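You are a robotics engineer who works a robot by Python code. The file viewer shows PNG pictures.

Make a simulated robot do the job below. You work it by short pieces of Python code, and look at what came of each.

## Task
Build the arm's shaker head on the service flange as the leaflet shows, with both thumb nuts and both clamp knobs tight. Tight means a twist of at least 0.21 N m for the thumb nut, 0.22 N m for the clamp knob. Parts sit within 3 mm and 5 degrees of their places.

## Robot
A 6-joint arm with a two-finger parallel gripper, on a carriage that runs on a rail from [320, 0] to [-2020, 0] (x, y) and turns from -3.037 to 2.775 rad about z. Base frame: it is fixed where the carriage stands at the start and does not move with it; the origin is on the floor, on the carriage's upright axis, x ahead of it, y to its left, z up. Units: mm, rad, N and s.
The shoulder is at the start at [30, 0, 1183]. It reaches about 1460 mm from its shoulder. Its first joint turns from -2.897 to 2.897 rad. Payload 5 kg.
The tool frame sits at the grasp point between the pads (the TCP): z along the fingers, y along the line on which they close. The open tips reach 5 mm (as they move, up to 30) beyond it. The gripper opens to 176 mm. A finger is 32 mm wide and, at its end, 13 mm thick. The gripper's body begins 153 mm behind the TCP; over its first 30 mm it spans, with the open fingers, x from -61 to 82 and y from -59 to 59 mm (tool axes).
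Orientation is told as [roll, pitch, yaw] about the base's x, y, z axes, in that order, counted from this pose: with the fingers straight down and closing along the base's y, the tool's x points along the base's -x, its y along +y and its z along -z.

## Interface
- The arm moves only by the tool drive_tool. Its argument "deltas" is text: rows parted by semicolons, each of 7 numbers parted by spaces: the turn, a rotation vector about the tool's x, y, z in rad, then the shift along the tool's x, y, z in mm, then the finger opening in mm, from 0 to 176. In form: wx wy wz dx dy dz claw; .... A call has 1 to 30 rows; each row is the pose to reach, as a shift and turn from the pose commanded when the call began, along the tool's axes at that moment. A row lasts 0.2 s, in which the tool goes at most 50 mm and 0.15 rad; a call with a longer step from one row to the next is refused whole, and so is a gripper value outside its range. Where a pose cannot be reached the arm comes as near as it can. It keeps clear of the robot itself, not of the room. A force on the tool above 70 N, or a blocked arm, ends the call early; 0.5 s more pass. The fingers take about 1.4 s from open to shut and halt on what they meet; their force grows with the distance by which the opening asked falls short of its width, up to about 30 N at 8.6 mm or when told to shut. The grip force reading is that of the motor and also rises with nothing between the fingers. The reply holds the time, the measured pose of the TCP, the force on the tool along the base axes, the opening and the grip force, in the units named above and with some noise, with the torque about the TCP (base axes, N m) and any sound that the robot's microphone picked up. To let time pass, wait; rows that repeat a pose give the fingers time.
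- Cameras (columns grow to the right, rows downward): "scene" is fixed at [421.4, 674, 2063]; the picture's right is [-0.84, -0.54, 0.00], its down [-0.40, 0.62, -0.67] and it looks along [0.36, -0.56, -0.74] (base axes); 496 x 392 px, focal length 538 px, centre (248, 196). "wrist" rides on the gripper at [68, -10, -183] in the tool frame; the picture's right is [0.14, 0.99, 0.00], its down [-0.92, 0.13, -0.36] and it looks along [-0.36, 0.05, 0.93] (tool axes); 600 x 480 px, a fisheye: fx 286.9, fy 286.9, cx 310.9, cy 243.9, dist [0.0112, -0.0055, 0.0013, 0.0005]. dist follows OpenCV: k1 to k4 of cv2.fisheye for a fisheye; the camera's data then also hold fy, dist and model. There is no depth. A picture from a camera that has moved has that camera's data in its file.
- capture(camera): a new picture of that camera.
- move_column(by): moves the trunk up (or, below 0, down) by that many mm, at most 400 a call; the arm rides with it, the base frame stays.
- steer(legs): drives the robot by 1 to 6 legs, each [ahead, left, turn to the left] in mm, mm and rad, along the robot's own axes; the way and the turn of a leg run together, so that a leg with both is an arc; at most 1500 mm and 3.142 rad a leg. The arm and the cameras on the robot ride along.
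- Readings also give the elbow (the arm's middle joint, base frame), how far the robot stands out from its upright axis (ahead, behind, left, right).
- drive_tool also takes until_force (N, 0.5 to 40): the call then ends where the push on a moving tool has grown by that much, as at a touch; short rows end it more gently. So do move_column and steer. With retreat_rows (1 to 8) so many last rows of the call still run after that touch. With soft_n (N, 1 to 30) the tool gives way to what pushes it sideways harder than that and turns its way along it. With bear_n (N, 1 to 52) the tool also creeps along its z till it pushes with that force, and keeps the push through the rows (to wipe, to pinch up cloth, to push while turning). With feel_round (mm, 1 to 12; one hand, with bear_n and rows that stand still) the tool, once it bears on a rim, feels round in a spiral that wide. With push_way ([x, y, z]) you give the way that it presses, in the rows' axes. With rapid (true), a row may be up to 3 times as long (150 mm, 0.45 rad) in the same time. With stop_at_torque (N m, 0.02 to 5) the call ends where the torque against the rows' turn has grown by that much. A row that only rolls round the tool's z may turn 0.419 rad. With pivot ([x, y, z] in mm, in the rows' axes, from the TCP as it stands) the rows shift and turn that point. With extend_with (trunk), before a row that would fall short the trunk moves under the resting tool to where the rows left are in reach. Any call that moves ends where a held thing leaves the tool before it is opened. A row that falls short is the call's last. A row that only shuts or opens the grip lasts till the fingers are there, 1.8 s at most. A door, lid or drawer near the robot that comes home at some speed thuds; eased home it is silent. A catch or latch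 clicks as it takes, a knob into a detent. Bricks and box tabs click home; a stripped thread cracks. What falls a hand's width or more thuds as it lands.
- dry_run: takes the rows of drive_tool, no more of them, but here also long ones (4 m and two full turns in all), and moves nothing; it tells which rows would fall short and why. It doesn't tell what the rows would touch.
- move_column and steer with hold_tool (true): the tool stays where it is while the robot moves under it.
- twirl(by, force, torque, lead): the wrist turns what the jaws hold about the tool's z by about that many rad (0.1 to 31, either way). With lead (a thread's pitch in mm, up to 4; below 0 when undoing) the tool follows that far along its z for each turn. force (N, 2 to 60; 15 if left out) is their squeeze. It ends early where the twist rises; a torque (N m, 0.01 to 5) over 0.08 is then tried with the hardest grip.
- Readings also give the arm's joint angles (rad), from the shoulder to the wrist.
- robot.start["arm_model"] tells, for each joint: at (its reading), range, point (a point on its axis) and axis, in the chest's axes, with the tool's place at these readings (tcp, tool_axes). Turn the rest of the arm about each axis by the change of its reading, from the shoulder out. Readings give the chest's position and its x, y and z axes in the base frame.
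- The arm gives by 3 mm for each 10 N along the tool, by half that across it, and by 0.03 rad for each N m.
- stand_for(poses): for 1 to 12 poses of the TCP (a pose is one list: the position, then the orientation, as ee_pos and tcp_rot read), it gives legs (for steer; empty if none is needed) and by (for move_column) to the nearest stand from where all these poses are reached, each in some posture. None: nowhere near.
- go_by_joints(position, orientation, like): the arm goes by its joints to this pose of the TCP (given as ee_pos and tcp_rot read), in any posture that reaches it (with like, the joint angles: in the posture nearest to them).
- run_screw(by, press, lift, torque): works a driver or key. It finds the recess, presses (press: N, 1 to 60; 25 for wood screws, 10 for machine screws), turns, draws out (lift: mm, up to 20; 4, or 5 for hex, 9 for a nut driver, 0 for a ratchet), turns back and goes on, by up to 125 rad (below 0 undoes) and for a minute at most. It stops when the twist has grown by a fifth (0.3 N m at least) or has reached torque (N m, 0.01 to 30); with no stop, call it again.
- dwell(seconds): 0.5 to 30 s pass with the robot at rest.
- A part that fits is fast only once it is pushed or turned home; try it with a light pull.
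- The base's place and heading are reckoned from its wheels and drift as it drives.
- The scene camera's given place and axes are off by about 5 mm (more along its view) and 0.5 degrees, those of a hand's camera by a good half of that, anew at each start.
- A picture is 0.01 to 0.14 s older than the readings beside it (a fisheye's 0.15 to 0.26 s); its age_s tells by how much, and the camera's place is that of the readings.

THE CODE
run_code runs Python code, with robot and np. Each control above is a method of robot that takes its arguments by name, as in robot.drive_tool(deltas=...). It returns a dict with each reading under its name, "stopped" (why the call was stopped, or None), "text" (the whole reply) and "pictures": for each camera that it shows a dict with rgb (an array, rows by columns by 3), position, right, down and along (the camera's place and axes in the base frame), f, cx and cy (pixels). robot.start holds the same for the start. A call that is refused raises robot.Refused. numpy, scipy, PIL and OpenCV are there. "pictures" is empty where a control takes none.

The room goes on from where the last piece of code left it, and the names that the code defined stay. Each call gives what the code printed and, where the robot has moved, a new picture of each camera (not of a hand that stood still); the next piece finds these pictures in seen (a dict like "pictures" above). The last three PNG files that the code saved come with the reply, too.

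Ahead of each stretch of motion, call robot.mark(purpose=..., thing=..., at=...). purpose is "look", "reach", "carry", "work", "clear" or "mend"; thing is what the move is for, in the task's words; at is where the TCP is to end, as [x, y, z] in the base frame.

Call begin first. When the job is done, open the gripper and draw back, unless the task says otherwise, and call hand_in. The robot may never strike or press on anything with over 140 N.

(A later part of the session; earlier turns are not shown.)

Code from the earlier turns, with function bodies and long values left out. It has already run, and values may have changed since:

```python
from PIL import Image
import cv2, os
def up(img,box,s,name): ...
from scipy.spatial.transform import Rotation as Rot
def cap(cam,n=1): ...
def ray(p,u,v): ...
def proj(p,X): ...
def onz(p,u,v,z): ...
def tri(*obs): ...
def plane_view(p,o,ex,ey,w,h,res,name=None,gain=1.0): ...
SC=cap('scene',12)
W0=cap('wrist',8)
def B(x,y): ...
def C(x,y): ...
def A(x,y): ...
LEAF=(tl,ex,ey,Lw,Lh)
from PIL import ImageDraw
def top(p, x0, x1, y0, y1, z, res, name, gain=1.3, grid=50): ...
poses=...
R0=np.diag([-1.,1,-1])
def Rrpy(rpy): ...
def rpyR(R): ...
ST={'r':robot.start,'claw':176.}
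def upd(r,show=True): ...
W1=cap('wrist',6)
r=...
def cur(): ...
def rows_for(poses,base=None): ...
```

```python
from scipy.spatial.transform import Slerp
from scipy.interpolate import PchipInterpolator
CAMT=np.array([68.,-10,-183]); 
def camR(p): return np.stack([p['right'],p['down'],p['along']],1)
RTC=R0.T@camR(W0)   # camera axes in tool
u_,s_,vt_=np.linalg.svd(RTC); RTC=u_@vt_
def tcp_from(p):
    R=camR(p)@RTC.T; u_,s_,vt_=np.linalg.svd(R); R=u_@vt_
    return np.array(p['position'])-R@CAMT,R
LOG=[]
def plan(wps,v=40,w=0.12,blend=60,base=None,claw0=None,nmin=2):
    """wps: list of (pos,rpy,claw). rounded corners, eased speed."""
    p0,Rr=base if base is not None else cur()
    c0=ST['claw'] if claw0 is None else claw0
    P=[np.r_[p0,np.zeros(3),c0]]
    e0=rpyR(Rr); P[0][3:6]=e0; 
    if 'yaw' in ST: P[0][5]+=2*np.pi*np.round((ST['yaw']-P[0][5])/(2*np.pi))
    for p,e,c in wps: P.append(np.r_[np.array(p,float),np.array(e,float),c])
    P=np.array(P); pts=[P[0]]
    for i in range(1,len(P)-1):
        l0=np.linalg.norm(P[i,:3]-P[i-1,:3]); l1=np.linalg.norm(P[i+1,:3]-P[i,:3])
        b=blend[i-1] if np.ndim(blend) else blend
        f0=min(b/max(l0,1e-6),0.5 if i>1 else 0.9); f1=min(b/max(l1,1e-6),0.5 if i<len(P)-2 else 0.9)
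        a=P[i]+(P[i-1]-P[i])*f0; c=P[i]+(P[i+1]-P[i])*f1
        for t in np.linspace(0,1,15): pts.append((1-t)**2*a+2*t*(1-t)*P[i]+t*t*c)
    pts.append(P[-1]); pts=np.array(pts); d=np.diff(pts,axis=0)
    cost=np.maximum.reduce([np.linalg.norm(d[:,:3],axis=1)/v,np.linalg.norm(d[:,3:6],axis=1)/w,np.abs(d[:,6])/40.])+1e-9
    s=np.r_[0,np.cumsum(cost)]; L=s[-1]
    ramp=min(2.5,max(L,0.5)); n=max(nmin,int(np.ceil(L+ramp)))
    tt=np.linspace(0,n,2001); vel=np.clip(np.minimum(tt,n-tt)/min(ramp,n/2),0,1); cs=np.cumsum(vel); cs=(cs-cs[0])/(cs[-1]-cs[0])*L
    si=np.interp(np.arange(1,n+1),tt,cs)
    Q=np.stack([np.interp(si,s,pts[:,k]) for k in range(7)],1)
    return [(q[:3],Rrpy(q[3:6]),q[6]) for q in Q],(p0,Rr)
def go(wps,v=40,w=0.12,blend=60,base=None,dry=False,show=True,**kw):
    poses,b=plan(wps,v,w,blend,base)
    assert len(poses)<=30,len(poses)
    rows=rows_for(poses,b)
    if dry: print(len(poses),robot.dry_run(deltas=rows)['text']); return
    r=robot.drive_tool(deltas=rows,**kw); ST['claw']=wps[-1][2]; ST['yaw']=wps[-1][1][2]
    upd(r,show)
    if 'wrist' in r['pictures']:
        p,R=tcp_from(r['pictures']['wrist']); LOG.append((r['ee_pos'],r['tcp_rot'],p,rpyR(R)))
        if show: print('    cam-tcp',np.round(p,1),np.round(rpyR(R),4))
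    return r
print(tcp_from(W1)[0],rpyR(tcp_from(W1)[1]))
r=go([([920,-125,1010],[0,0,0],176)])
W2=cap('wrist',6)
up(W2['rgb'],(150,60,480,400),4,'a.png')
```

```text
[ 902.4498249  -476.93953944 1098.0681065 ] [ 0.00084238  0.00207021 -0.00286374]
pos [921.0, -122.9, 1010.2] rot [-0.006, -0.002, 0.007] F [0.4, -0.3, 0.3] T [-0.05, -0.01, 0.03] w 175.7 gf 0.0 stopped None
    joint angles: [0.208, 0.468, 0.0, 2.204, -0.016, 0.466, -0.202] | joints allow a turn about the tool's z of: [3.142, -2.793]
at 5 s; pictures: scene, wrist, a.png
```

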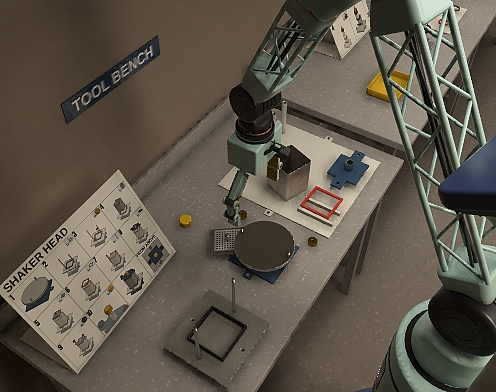

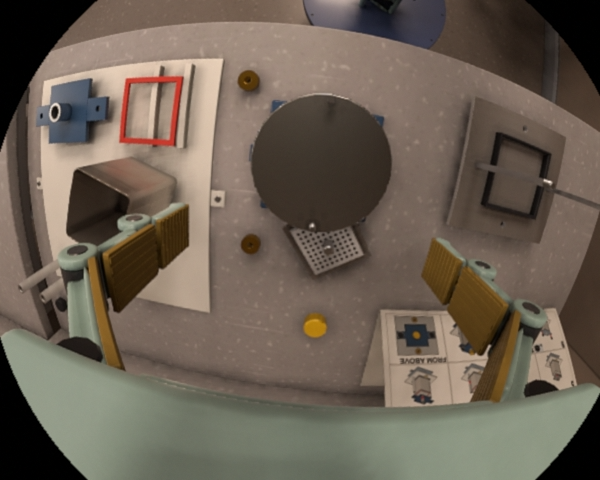

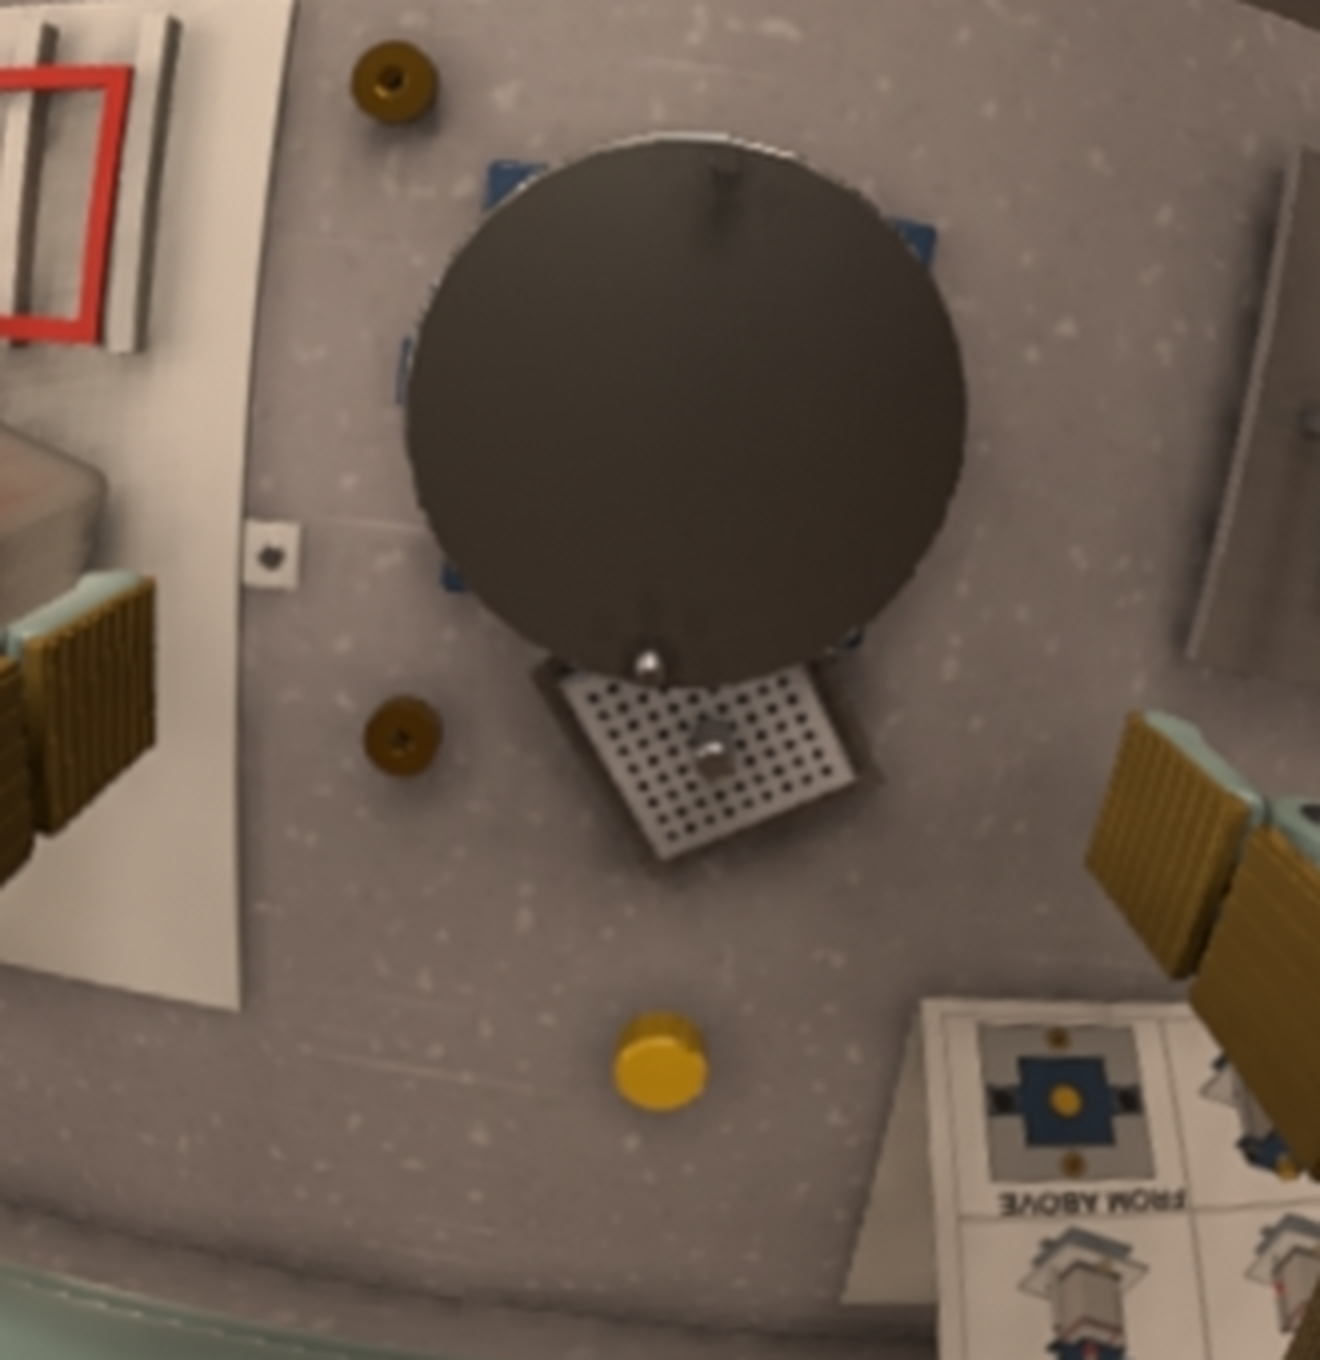

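```python
def sync(n=1):
    p=cap('wrist',n); P,R=tcp_from(p); ST['pose']=(P,R); print('    cam-tcp',np.round(P,1),np.round(rpyR(R),4)); return p
p=sync()
print(robot.capture(camera='wrist')['pictures']['wrist']['age_s'])
a=cap('wrist',1)['rgbf']; b=cap('wrist',1)['rgbf']; print('noise',(a-b).std())
top(W2,750,1080,-280,40,835,0.3,'a.png',1.8)
top(W1,740,1280,-700,-200,820,0.45,'b.png',1.2)
```

```text
cam-tcp [ 919.2 -124.7 1010.3] [-0.0078 -0.0008  0.0069]
0.226
noise 2.4186616
at 5 s; pictures: a.png, b.png
```

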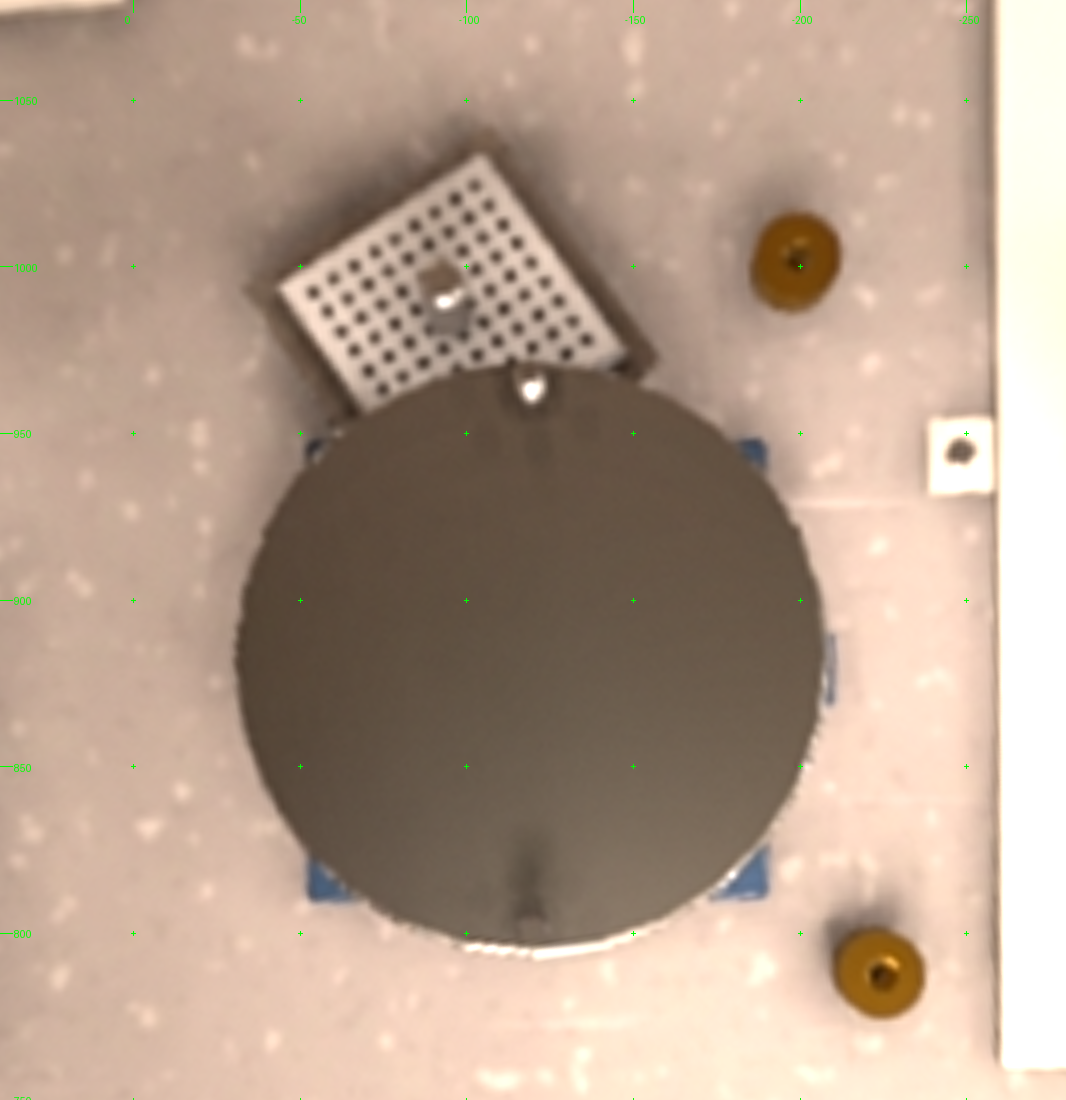

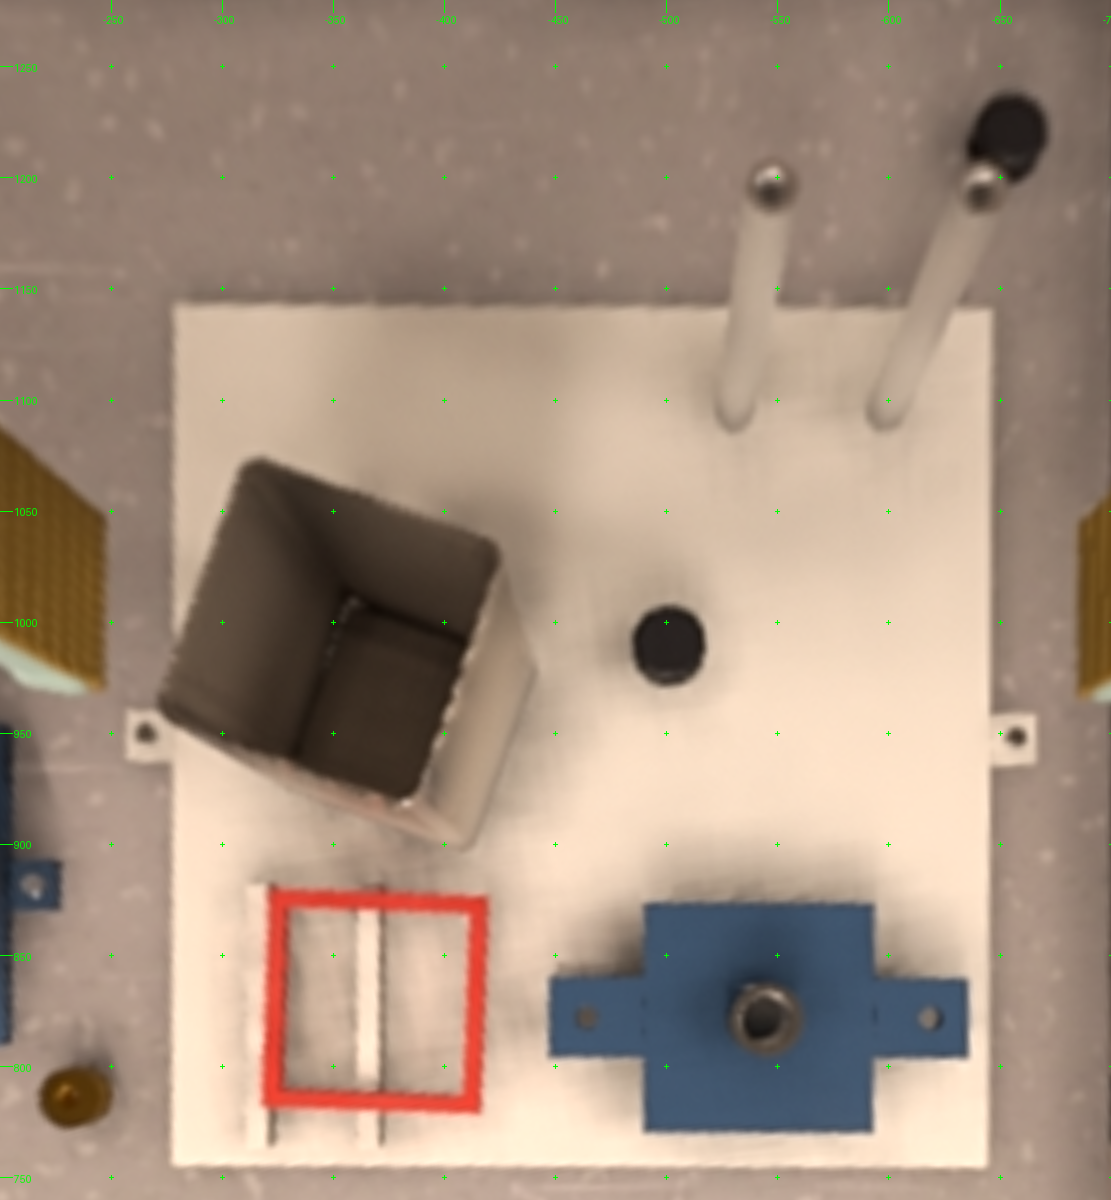

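```python
def fakecam(P,R,like=W2):
    q=dict(like); Rc=R@RTC; q['position']=np.array(P)+R@CAMT; q['right'],q['down'],q['along']=Rc[:,0],Rc[:,1],Rc[:,2]; return q
ims=[]
for P,e in (([1020,250,1010],[0,-0.47,0]),([1000,240,1020],[0,-0.55,0])):
    q=fakecam(P,Rrpy(e)); I=Image.fromarray(W2['rgb']); D=ImageDraw.Draw(I)
    tl,ex,ey,Lw,Lh=LEAF
    for i in range(4):
        for j in range(3):
            c=tl+ex*(10+50+100*i)+ey*(32+44+87*j)
            pts=[tuple(proj(q,c+ex*a*35+ey*b*38)) for a,b in ((-1,-1),(1,-1),(1,1),(-1,1),(-1,-1))]
            D.line(pts,fill=(0,255,0)); D.text(tuple(proj(q,c)),str(j*4+i+1),fill=(0,255,0))
    ims.append(np.array(I))
Image.fromarray(np.hstack(ims)).save('a.png')
ims=[np.array(Image.fromarray(p['rgb']).crop(b).resize((600,600),Image.LANCZOS)) for p,b in ((SC,(200,215,260,275)),(W2,(278,195,378,295)),(W1,(465,230,520,285)),(W0,(410,345,465,400)))]
Image.fromarray(np.clip(np.vstack([np.hstack(ims[:2]),np.hstack(ims[2:])])*1.5,0,255).astype(np.uint8)).save('b.png')
```

```text
at 5 s; pictures: a.png, b.png
```

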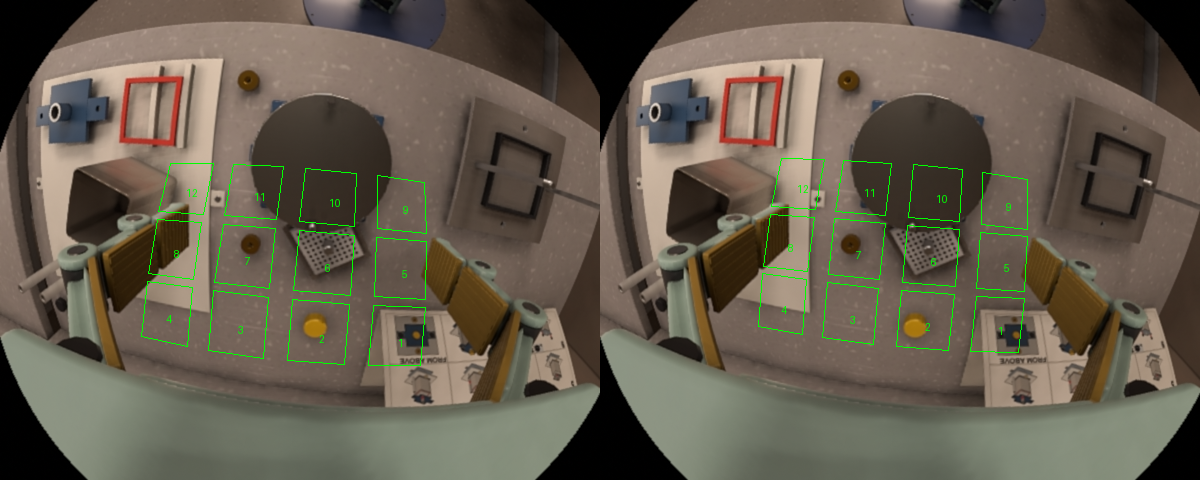

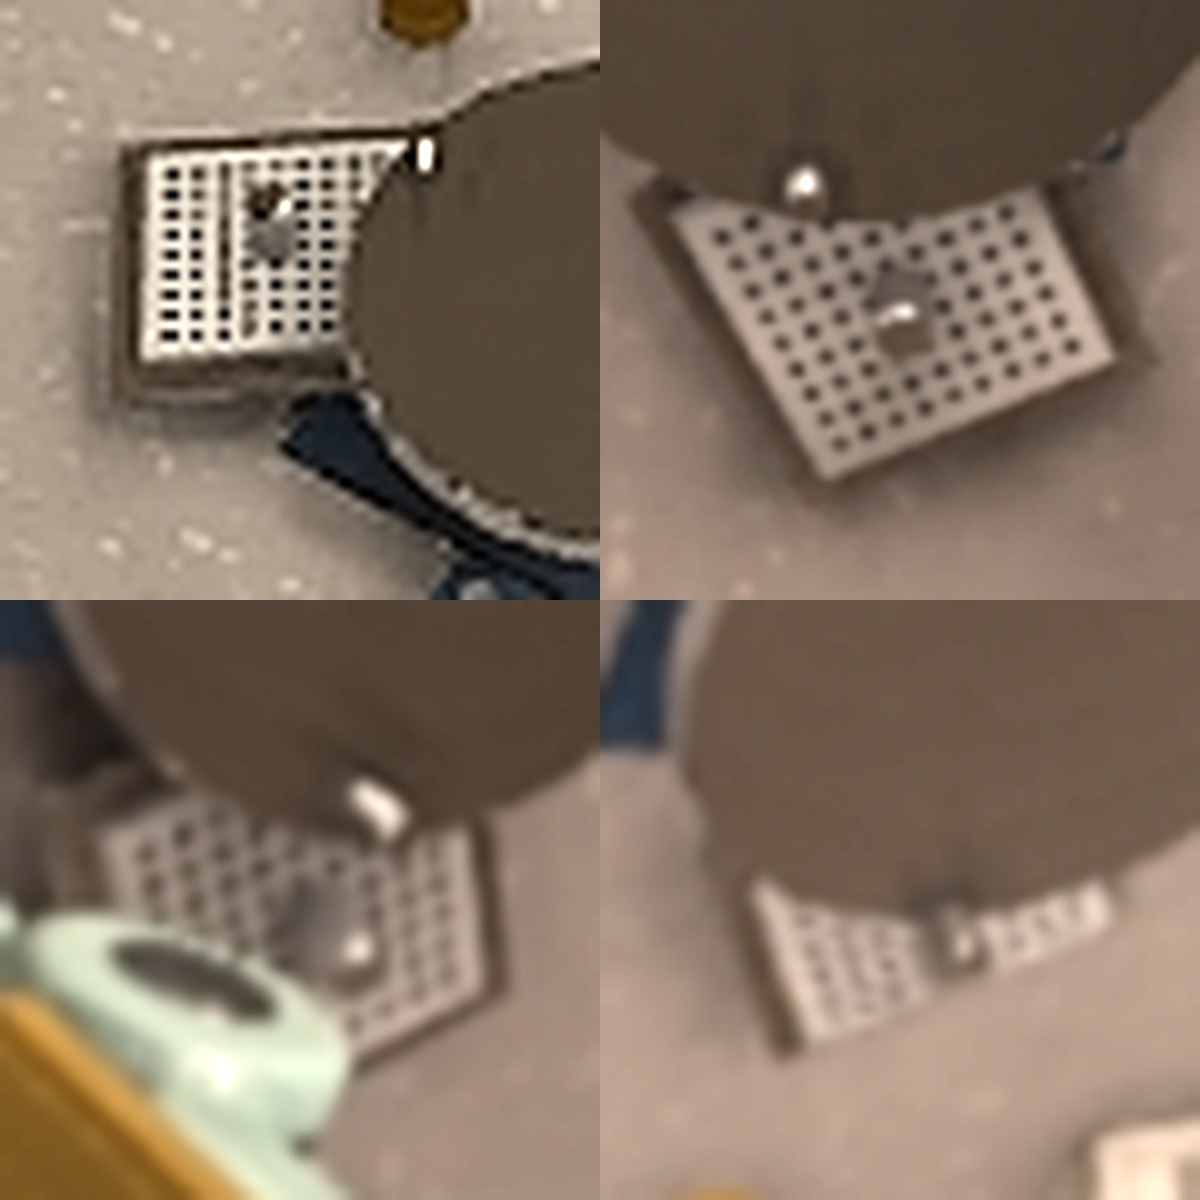

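```python
def cur():
    if 'pose' in ST: return ST['pose']
    r=ST['r']; return np.array(r['ee_pos'],float),Rrpy(r['tcp_rot'])
_go=go
def go(wps,n=4,**kw):
    r=_go(wps,**kw)
    if kw.get('dry'): return
    p=sync(n); LOG.append((r['ee_pos'],r['tcp_rot'],ST['pose'][0],rpyR(ST['pose'][1]),wps[-1])); VIEWS.append(p); p['width']=r['gripper_width']
    return p
VIEWS=[W1,W2]
robot.mark(purpose='look',thing='leaflet',at=[1020,236,1010])
W3=go([([1020,236,1010],[0,-0.47,0],176)],n=10)
plane_view(W3,tl-ex*10-ey*10,ex,ey,Lw+20,Lh+20,0.28,'a.png',1.35)
```

```text
pos [1021.5, 234.8, 1013.8] rot [0.01, -0.47, -0.009] F [-0.4, 0.0, 0.6] T [0.03, 0.01, 0.02] w 175.7 gf 0.0 stopped None
    joint angles: [-0.419, 0.508, 0.0, 2.248, -1.843, 0.187, 2.229] | joints allow a turn about the tool's z of: [0.873, -5.236]
    cam-tcp [1022.9  234.3 1012.7] [ 0.0097 -0.4698 -0.0087]
at 9 s; pictures: scene, wrist, a.png
```

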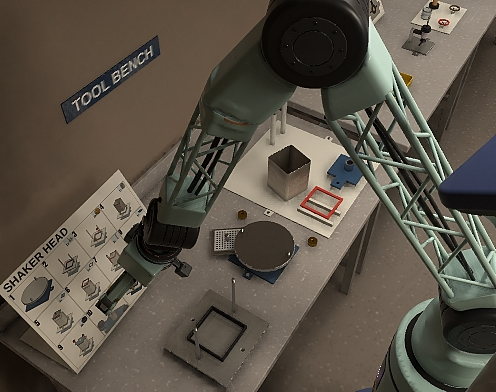

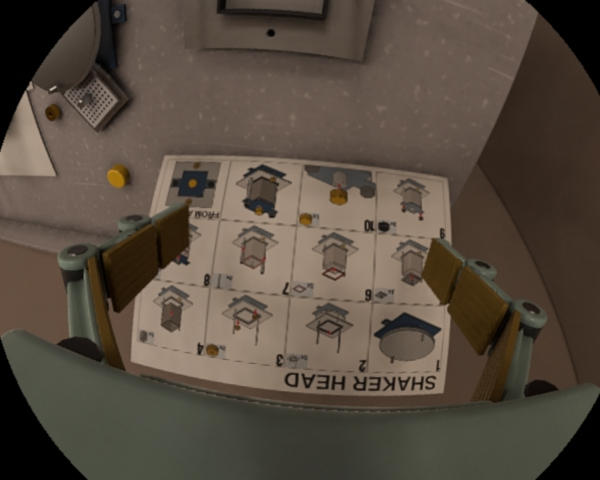

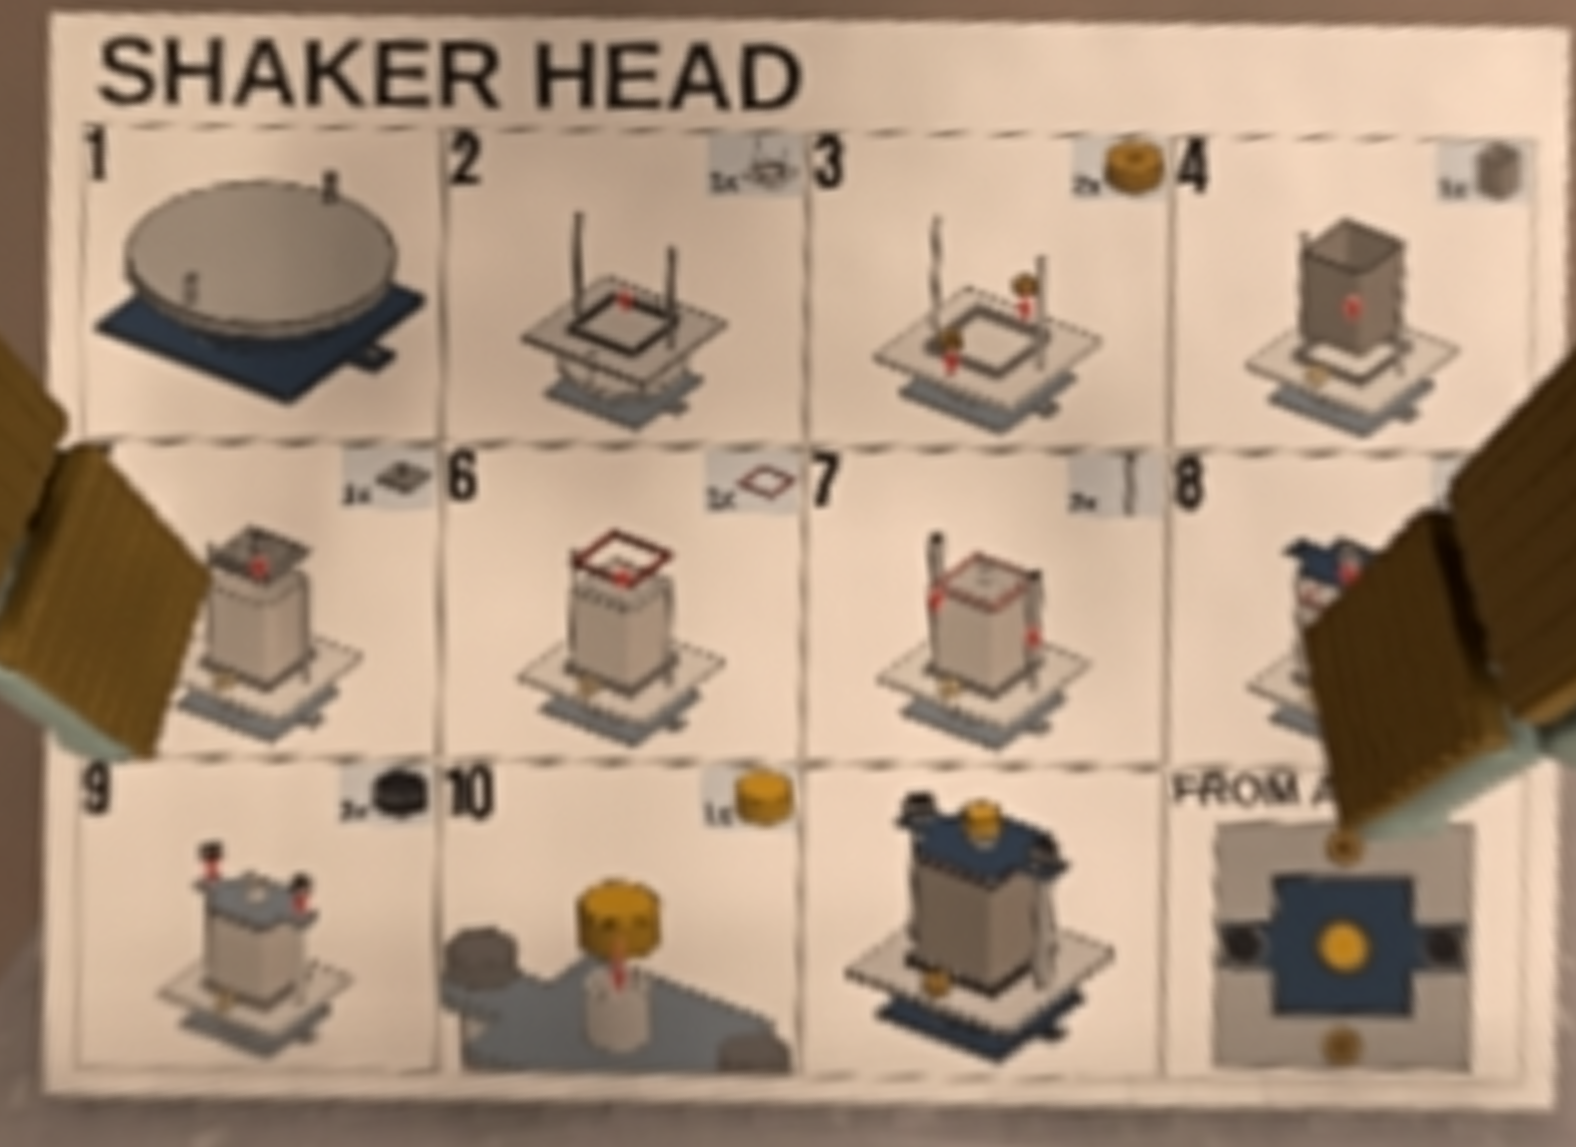

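```python
def compose(cmd,base,tgt):
    Pc,Rc=cmd; Pb,Rb=base; Pt,Rt=tgt
    return Pc+Rc@(Rb.T@(np.array(Pt)-Pb)),Rc@(Rb.T@Rt)
c=compose(tcp_from(W1),(np.array([901.6,-476.9,1096.7]),Rrpy([0,0.002,-0.006])),([920,-125,1010],Rrpy([0,0,0])))
print(c[0],rpyR(c[1]))
c=compose(c,tcp_from(W2),([1020,236,1010],Rrpy([0,-0.47,0])))
print(c[0],rpyR(c[1]))
ST['cmd']=c
def cur(): return ST['cmd']
def go(wps,n=4,**kw):
    r=_go(wps,**kw)
    if kw.get('dry'): return
    p=sync(n); p['width']=r['gripper_width']; VIEWS.append(p)
    LOG.append((r['ee_pos'],r['tcp_rot'],ST['pose'][0],rpyR(ST['pose'][1]),wps[-1]))
    if r['stopped'] or kw.get('bear_n') or kw.get('soft_n'): ST['cmd']=ST['pose']; print('    (cmd resynced)')
    else: ST['cmd']=(np.array(wps[-1][0],float),Rrpy(wps[-1][1]))
    return p
robot.mark(purpose='reach',thing='base plate with its two rods',at=[841,169,950])
go([([850,170,1020],[0,0,0],176)],dry=True)
W4=go([([850,170,1020],[0,0,0],176)],n=8)
up(W4['rgb'],(170,70,470,370),4,'a.png')
```

```text
[ 919.7408225  -124.91066622 1011.66351275] [8.42779764e-04 6.51571693e-05 3.13457048e-03]
[1021.93475527  235.35024264 1014.4152846 ] [ 0.00969508 -0.46910408 -0.00818595]
8 every row is in reach
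pos [848.5, 168.8, 1018.2] rot [0.0, -0.005, -0.002] F [-0.4, -0.8, 0.9] T [0.09, -0.06, 0.01] w 175.7 gf 0.1 stopped None
    joint angles: [-0.326, 0.403, 0.0, 2.32, 0.0, 0.414, 0.325] | joints allow a turn about the tool's z of: [2.618, -3.316]
    cam-tcp [ 850.3  170.3 1018.7] [ 0.0025 -0.0045  0.0021]
at 11 s; pictures: scene, wrist, a.png
```

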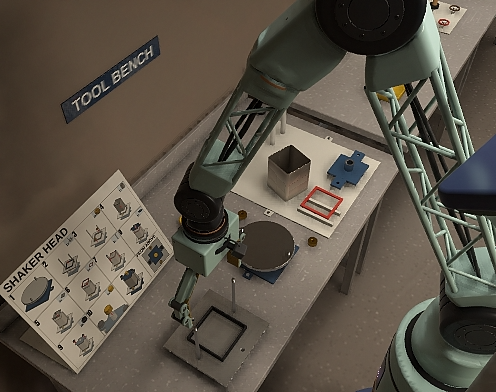

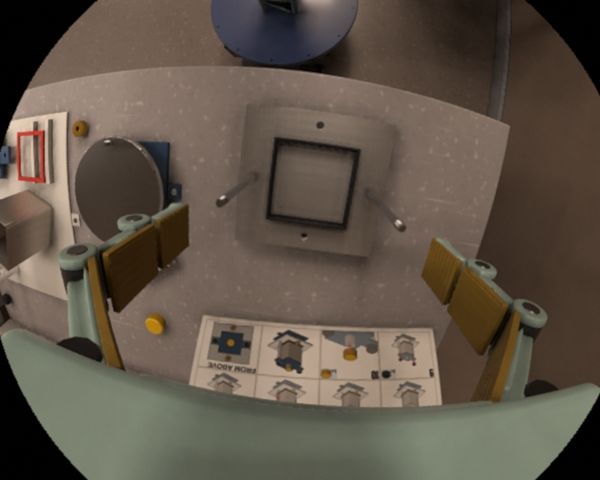

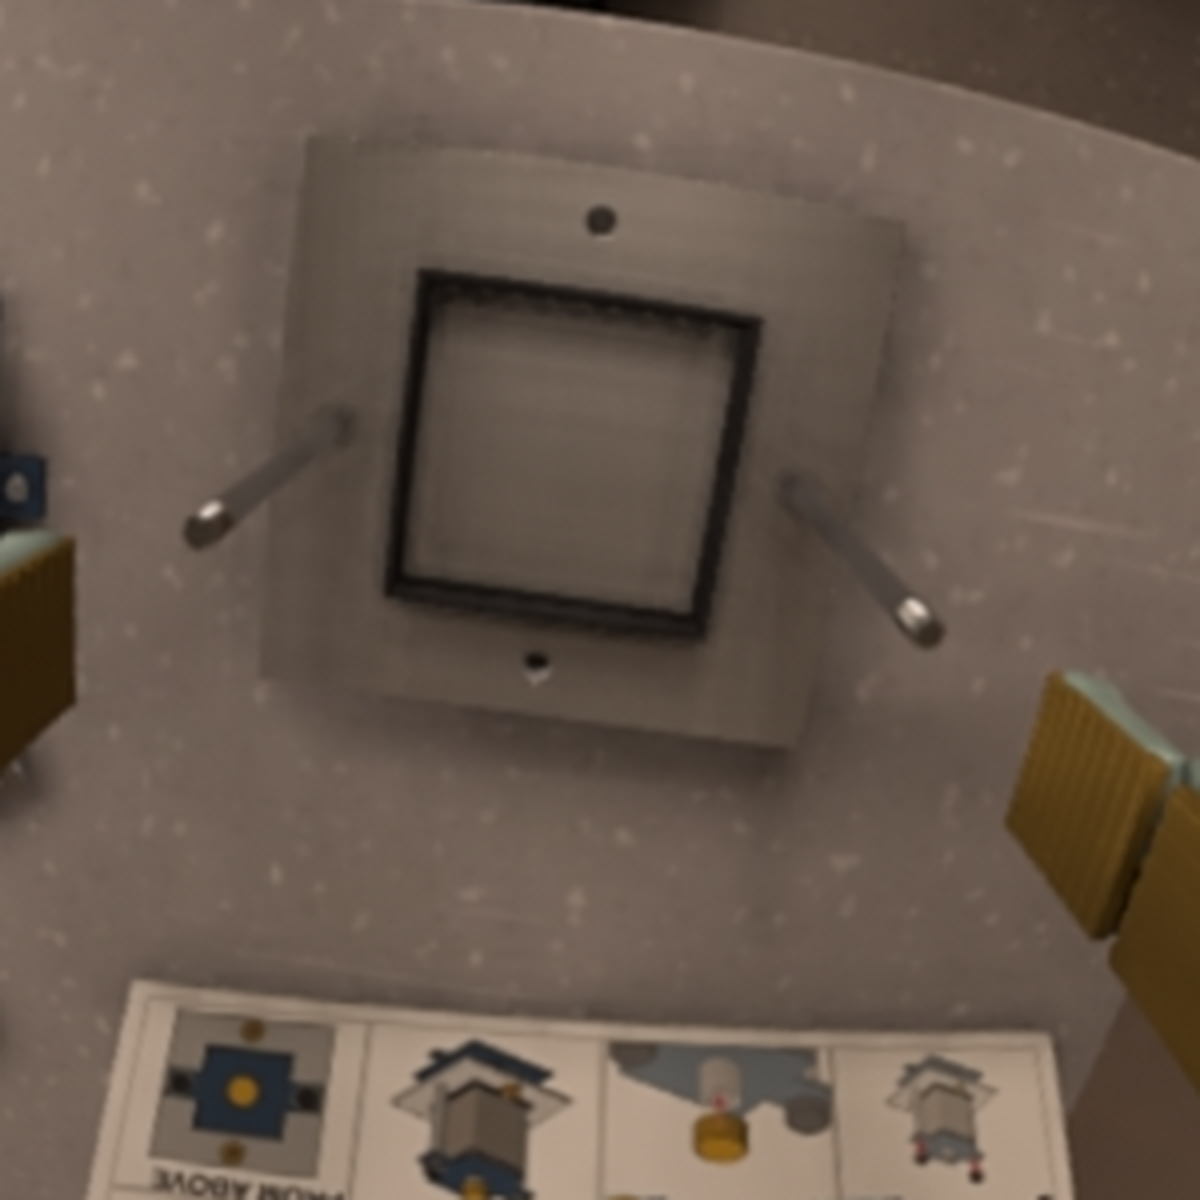

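```python
from scipy.optimize import least_squares
from scipy.sparse import lil_matrix
VIEWS=[W1,W2,W3,W4]
X1,Y1,RES=1310.,520.,0.8
NX,NY=int((X1-695)/RES),int((Y1+700)/RES)
def grip_mask(p):
    im=p['rgbf']; m=np.ones(im.shape[:2],np.uint8)
    hsv=cv2.cvtColor(np.clip(im,0,255).astype(np.uint8),cv2.COLOR_RGB2HSV).astype(int)
    r,g,b=[cv2.GaussianBlur(im[...,k],(0,0),1.0)+1 for k in range(3)]
    ok=(r/g>1.07)&(r/g<1.27)&(g/b>1.0)&(g/b<1.19)&(g>45)
    yy,xx=np.mgrid[:480,:600]; ok&=np.hypot(xx-p['cx'],yy-p['cy'])<300
    return ok.astype(np.uint8)
def ortho(p,z=800.):
    gx,gy=np.meshgrid(np.arange(NY),np.arange(NX))
    X=np.stack([X1-gy*RES,Y1-gx*RES,np.full(gx.shape,z)],-1)
    uv=proj(p,X).astype(np.float32)
    g=np.log(p['rgbf'].mean(2)+5).astype(np.float32)
    im=cv2.remap(g,uv[...,0],uv[...,1],cv2.INTER_CUBIC)
    m=cv2.remap(grip_mask(p),uv[...,0],uv[...,1],cv2.INTER_NEAREST)
    D=X-p['position']; dist=np.linalg.norm(D,axis=2); foot=dist/287*dist/abs(D[...,2])
    m=m&(foot<3.6)
    hp=cv2.GaussianBlur(im,(0,0),1.8)-cv2.GaussianBlur(im,(0,0),6)
    big=cv2.dilate((np.abs(hp)>0.13).astype(np.uint8)|(hp<-0.045).astype(np.uint8),np.ones((9,9)))
    m=cv2.erode((m&(1-big)).astype(np.uint8),np.ones((17,17)))
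    return hp,m,foot
O=[ortho(p) for p in VIEWS]
Image.fromarray(np.vstack([np.hstack([np.clip(128+o[0]*1500,0,255)*(0.4+0.6*o[1]) for o in O[k:k+2]]) for k in (0,2)]).astype(np.uint8)).resize((NY,NX)).save('a.png')
```

```text
at 11 s; pictures: a.png
```

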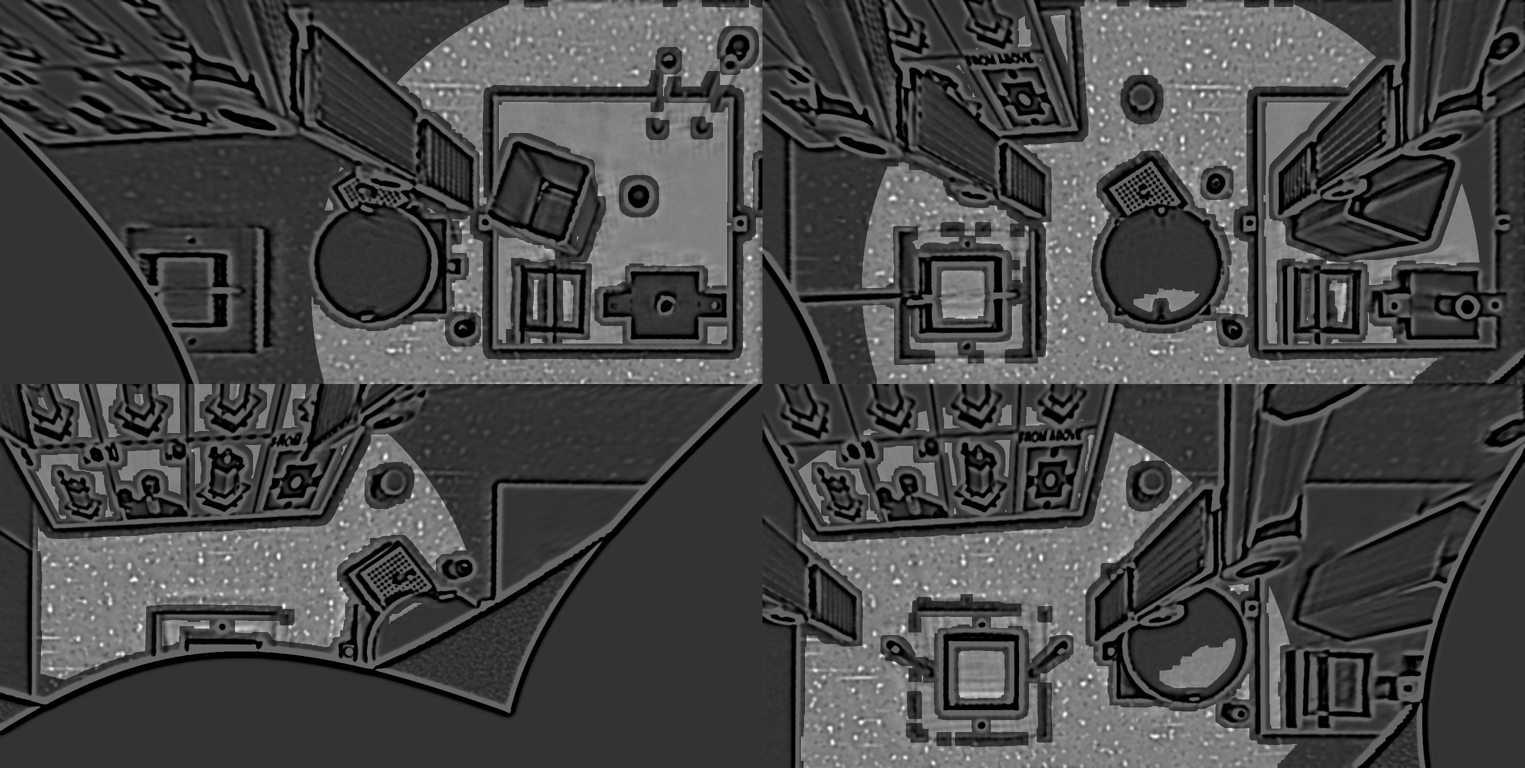

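```python
from scipy.spatial import cKDTree
def camrays(p,uv):
    uv=np.atleast_2d(np.asarray(uv,float))
    x=(uv[:,0]-p['cx'])/p['f']; y=(uv[:,1]-p['cy'])/p['fy']; td=np.hypot(x,y); k=p['dist']; t=td.copy()
    for i in range(8):
        t=t-(t*(1+k[0]*t**2+k[1]*t**4+k[2]*t**6+k[3]*t**8)-td)/(1+3*k[0]*t**2+5*k[1]*t**4+7*k[2]*t**6+9*k[3]*t**8)
    s=np.sin(t)/np.maximum(td,1e-9); return np.stack([x*s,y*s,np.cos(t)],1)
HE={'x':np.zeros(6),'zt':800.}
def prep(p):
    if 'nom' not in p:
        p['nom']=tcp_from(p); p['dx']=np.zeros(6); setcam(p)
    if 'feat' not in p:
        hp,m,foot=ortho(p,HE['zt'])
        pk=(hp==cv2.dilate(hp,np.ones((9,9))))&(hp>0.025)&(m>0)
        yy,xx=np.nonzero(pk); k=(yy>2)&(xx>2)&(yy<NX-3)&(xx<NY-3); yy,xx=yy[k],xx[k]
        gx=(hp[yy,xx+1]-hp[yy,xx-1])/2; gy=(hp[yy+1,xx]-hp[yy-1,xx])/2
        hxx=hp[yy,xx+1]+hp[yy,xx-1]-2*hp[yy,xx]; hyy=hp[yy+1,xx]+hp[yy-1,xx]-2*hp[yy,xx]; hxy=(hp[yy+1,xx+1]+hp[yy-1,xx-1]-hp[yy+1,xx-1]-hp[yy-1,xx+1])/4
        det=hxx*hyy-hxy**2; k=det>0.14*(hxx+hyy)**2
        ox=-(hyy*gx-hxy*gy)/det; oy=-(hxx*gy-hxy*gx)/det
        X=np.stack([X1-(yy+oy)*RES,Y1-(xx+ox)*RES,np.full(len(yy),HE['zt'])],1)[k]
        p['feat']=camrays(p,proj(p,X)) if len(X) else np.zeros((0,3))
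def campose(nom,dx,he):
    P,R=nom; P=P+dx[:3]; R=Rot.from_rotvec(dx[3:]).as_matrix()@R
    return P+R@(CAMT+he[:3]),R@Rot.from_rotvec(he[3:]).as_matrix()@RTC,P,R
def setcam(p):
    C,Rc,P,R=campose(p['nom'],p['dx'],HE['x']); p['position']=C; p['right'],p['down'],p['along']=Rc[:,0],Rc[:,1],Rc[:,2]; p['P']=P; p['R']=R
def tracks(V,thr):
    pts=[];vi=[];rr=[]
    for i,p in enumerate(V):
        d=p['feat']@camR(p).T; X=p['position']+d*((HE['zt']-p['position'][2])/d[:,2])[:,None]
        pts.append(X[:,:2]); vi+= [i]*len(X); rr.append(p['feat'])
    pts=np.vstack(pts); vi=np.array(vi); rr=np.vstack(rr); T=cKDTree(pts); lab=-np.ones(len(pts),int); n=0
    nb=T.query_ball_point(pts,thr)
    for i in np.argsort([-len(a) for a in nb]):
        if lab[i]>=0: continue
        c=[j for j in nb[i] if lab[j]<0]; c.sort(key=lambda j:np.linalg.norm(pts[j]-pts[i])); seen_=set(); cc=[]
        for j in c:
            if vi[j] not in seen_: seen_.add(vi[j]); cc.append(j)
        if len(cc)>1: lab[cc]=n; n+=1
    k=lab>=0; return lab[k],vi[k],rr[k],n
EXTRA=[]   # callables giving more residuals from the hand-eye vector
def BA(V,thrs=(5,3,2),free=None,verbose=True):
    for p in V: prep(p)
    allfree=free is None
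    fi=list(range(len(V))) if allfree else [i for i,p in enumerate(V) if any(p is q for q in free)]
    for thr in thrs:
        lab,vi,rr,n=tracks(V,thr)
        if not allfree:
            k=np.isin(lab,lab[np.isin(vi,fi)]); lab,vi,rr=lab[k],vi[k],rr[k]
        base=[campose(p['nom'],p['dx'],HE['x']) for p in V]
        def f(x,full=False):
            he=x[-7:-1]*[1,1,1,1e-3,1e-3,1e-3] if allfree else HE['x']; zt=800+x[-1] if allfree else HE['zt']
            cp=list(base); pr=[]
            for a,i in enumerate(fi):
                dx=x[6*a:6*a+6]*[1,1,1,1e-3,1e-3,1e-3]; cp[i]=campose(V[i]['nom'],dx,he); pr.append(dx/[.7,.7,.7,.002,.002,.002])
            C=np.array([c[0] for c in cp])[vi]; Rc=np.array([c[1] for c in cp])[vi]
            d=np.einsum('nij,nj->ni',Rc,rr); t=(zt-C[:,2])/d[:,2]; X=C+d*t[:,None]; w=(d[:,2]/t)**2
            M=np.stack([np.bincount(lab,w*X[:,k],n) for k in range(3)],1)/(np.bincount(lab,w,n)[:,None]+1e-30)
            e=M[lab]-C; e/=np.linalg.norm(e,axis=1)[:,None]; e=np.einsum('nji,nj->ni',Rc,np.cross(e,d))*287
            if full: return np.linalg.norm(e,axis=1)
            nr=np.linalg.norm(e,axis=1)/0.25; e=e/0.25*(np.sqrt(4*np.log1p(nr**2/4)+1e-12)/(nr+1e-6))[:,None]
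            out=[e.ravel()]+pr
            if allfree: out+=[he/[2,2,2,.004,.004,.004]]+[g(he) for g in EXTRA]
            return np.concatenate(out)
        sc_=np.array([1,1,1,1e3,1e3,1e3])
        x0=np.concatenate([V[i]['dx']*sc_ for i in fi]+([HE['x']*sc_,[HE['zt']-800]] if allfree else []))
        s=least_squares(f,x0,max_nfev=15)
        for a,i in enumerate(fi): V[i]['dx']=s.x[6*a:6*a+6]/sc_
        if allfree: HE['x']=s.x[-7:-1]/sc_; HE['zt']=800+s.x[-1]
        for p in V: setcam(p)
    e=f(s.x,True)
    if verbose:
        sd=np.sqrt(np.diag(np.linalg.inv(s.jac.T@s.jac)))
        if allfree: print('HE',np.round(HE['x']*sc_,2),'+-',np.round(sd[-7:-1],2),'zt',round(HE['zt'],2),'+-',round(sd[-1],2))
        for a,i in enumerate(fi):
            if allfree and verbose==2: continue
            print(' view',i,'n',(vi==i).sum(),'med %.2f'%(np.median(e[vi==i]) if (vi==i).any() else 0),'dx',np.round(V[i]['dx']*sc_,1),'P',np.round(V[i]['P'],1),np.round(rpyR(V[i]['R']),4))
BA(VIEWS)
```

```text
HE [ 0.4   0.07 -1.04  3.92 -0.38 -1.28] +- [1.39 2.   1.47 1.1  1.13 1.58] zt 801.9 +- 1.66
 view 0 n 77 med 0.06 dx [-0.6  0.4 -0.1  0.6  0.8  1.4] P [ 901.9 -476.6 1098. ] [ 0.0014  0.0029 -0.0015]
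 view 1 n 193 med 0.06 dx [ 1.2 -0.5 -0.5 -3.   2.  -7.9] P [ 920.4 -125.2 1009.8] [-0.0108  0.0012 -0.0009]
 view 2 n 127 med 0.06 dx [-0.2  0.8 -0.2 -3.8  2.5  5.5] P [1022.7  235.1 1012.5] [ 0.0054 -0.4673 -0.0012]
 view 3 n 164 med 0.06 dx [-0.3 -0.6  0.8  2.3 -5.5  0.2] P [ 850.   169.6 1019.5] [ 0.0048 -0.01    0.0023]
at 11 s; pictures: none, as the robot has not moved
```

```python
def patch(p,c,half,res,gain=None):
    c=np.array(c,float)
    im=plane_view(p,c+[half,half,0],[0,-1,0],[-1,0,0],2*half,2*half,res,None,1.0 if gain else 1.0) if gain is None and False else None
    n=int(2*half/res); gx,gy=np.meshgrid(np.arange(n)*res,np.arange(n)*res)
    X=np.stack([c[0]+half-gy,c[1]+half-gx,np.full(gx.shape,c[2])],-1); uv=proj(p,X).astype(np.float32)
    im=cv2.remap(p['rgbf'].astype(np.float32),uv[...,0],uv[...,1],cv2.INTER_CUBIC)
    g=gain if gain else 235/max(np.percentile(im,99),1)
    return np.clip(im*g,0,255).astype(np.uint8)
def sheet(items,name='a.png',half=15,size=300,cols=4,tick=5,gain=None,circ=None):
    tiles=[]
    for it in items:
        p,c=it[0],it[1]; h=it[2] if len(it)>2 else half; res=2*h/size
        I=Image.fromarray(patch(p,c,h,res,gain)).resize((size,size)); D=ImageDraw.Draw(I); m=size/2
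        for k in np.arange(-int(h/tick),int(h/tick)+1)*tick:
            D.line([(m+k/res,m-2),(m+k/res,m+2)],fill=(0,255,0)); D.line([(m-2,m+k/res),(m+2,m+k/res)],fill=(0,255,0))
        if circ:
            for rr in np.atleast_1d(circ): D.ellipse([m-rr/res,m-rr/res,m+rr/res,m+rr/res],outline=(0,255,255))
        D.text((3,3),'%.1f %.1f %.1f'%tuple(c),fill=(255,0,0)); tiles.append(np.array(I))
    while len(tiles)%cols: tiles.append(np.zeros_like(tiles[0]))
    Image.fromarray(np.vstack([np.hstack(tiles[i:i+cols]) for i in range(0,len(tiles),cols)])).save(name)
h1=[766,171,822];h2=[920,171,822];r1=[842,94,972];r2=[842,248,972];s1=[959,-119,850];s2=[805,-119,850]
sheet([(W2,h1),(W4,h1),(W2,h2),(W3,h2),(W4,h2),(W2,r1),(W4,r1),(W4,r2),(W1,s1),(W2,s1),(W3,s1),(W4,s1),(W1,s2),(W2,s2),(W4,s2)],half=20)
```

```text
at 11 s; pictures: a.png
```

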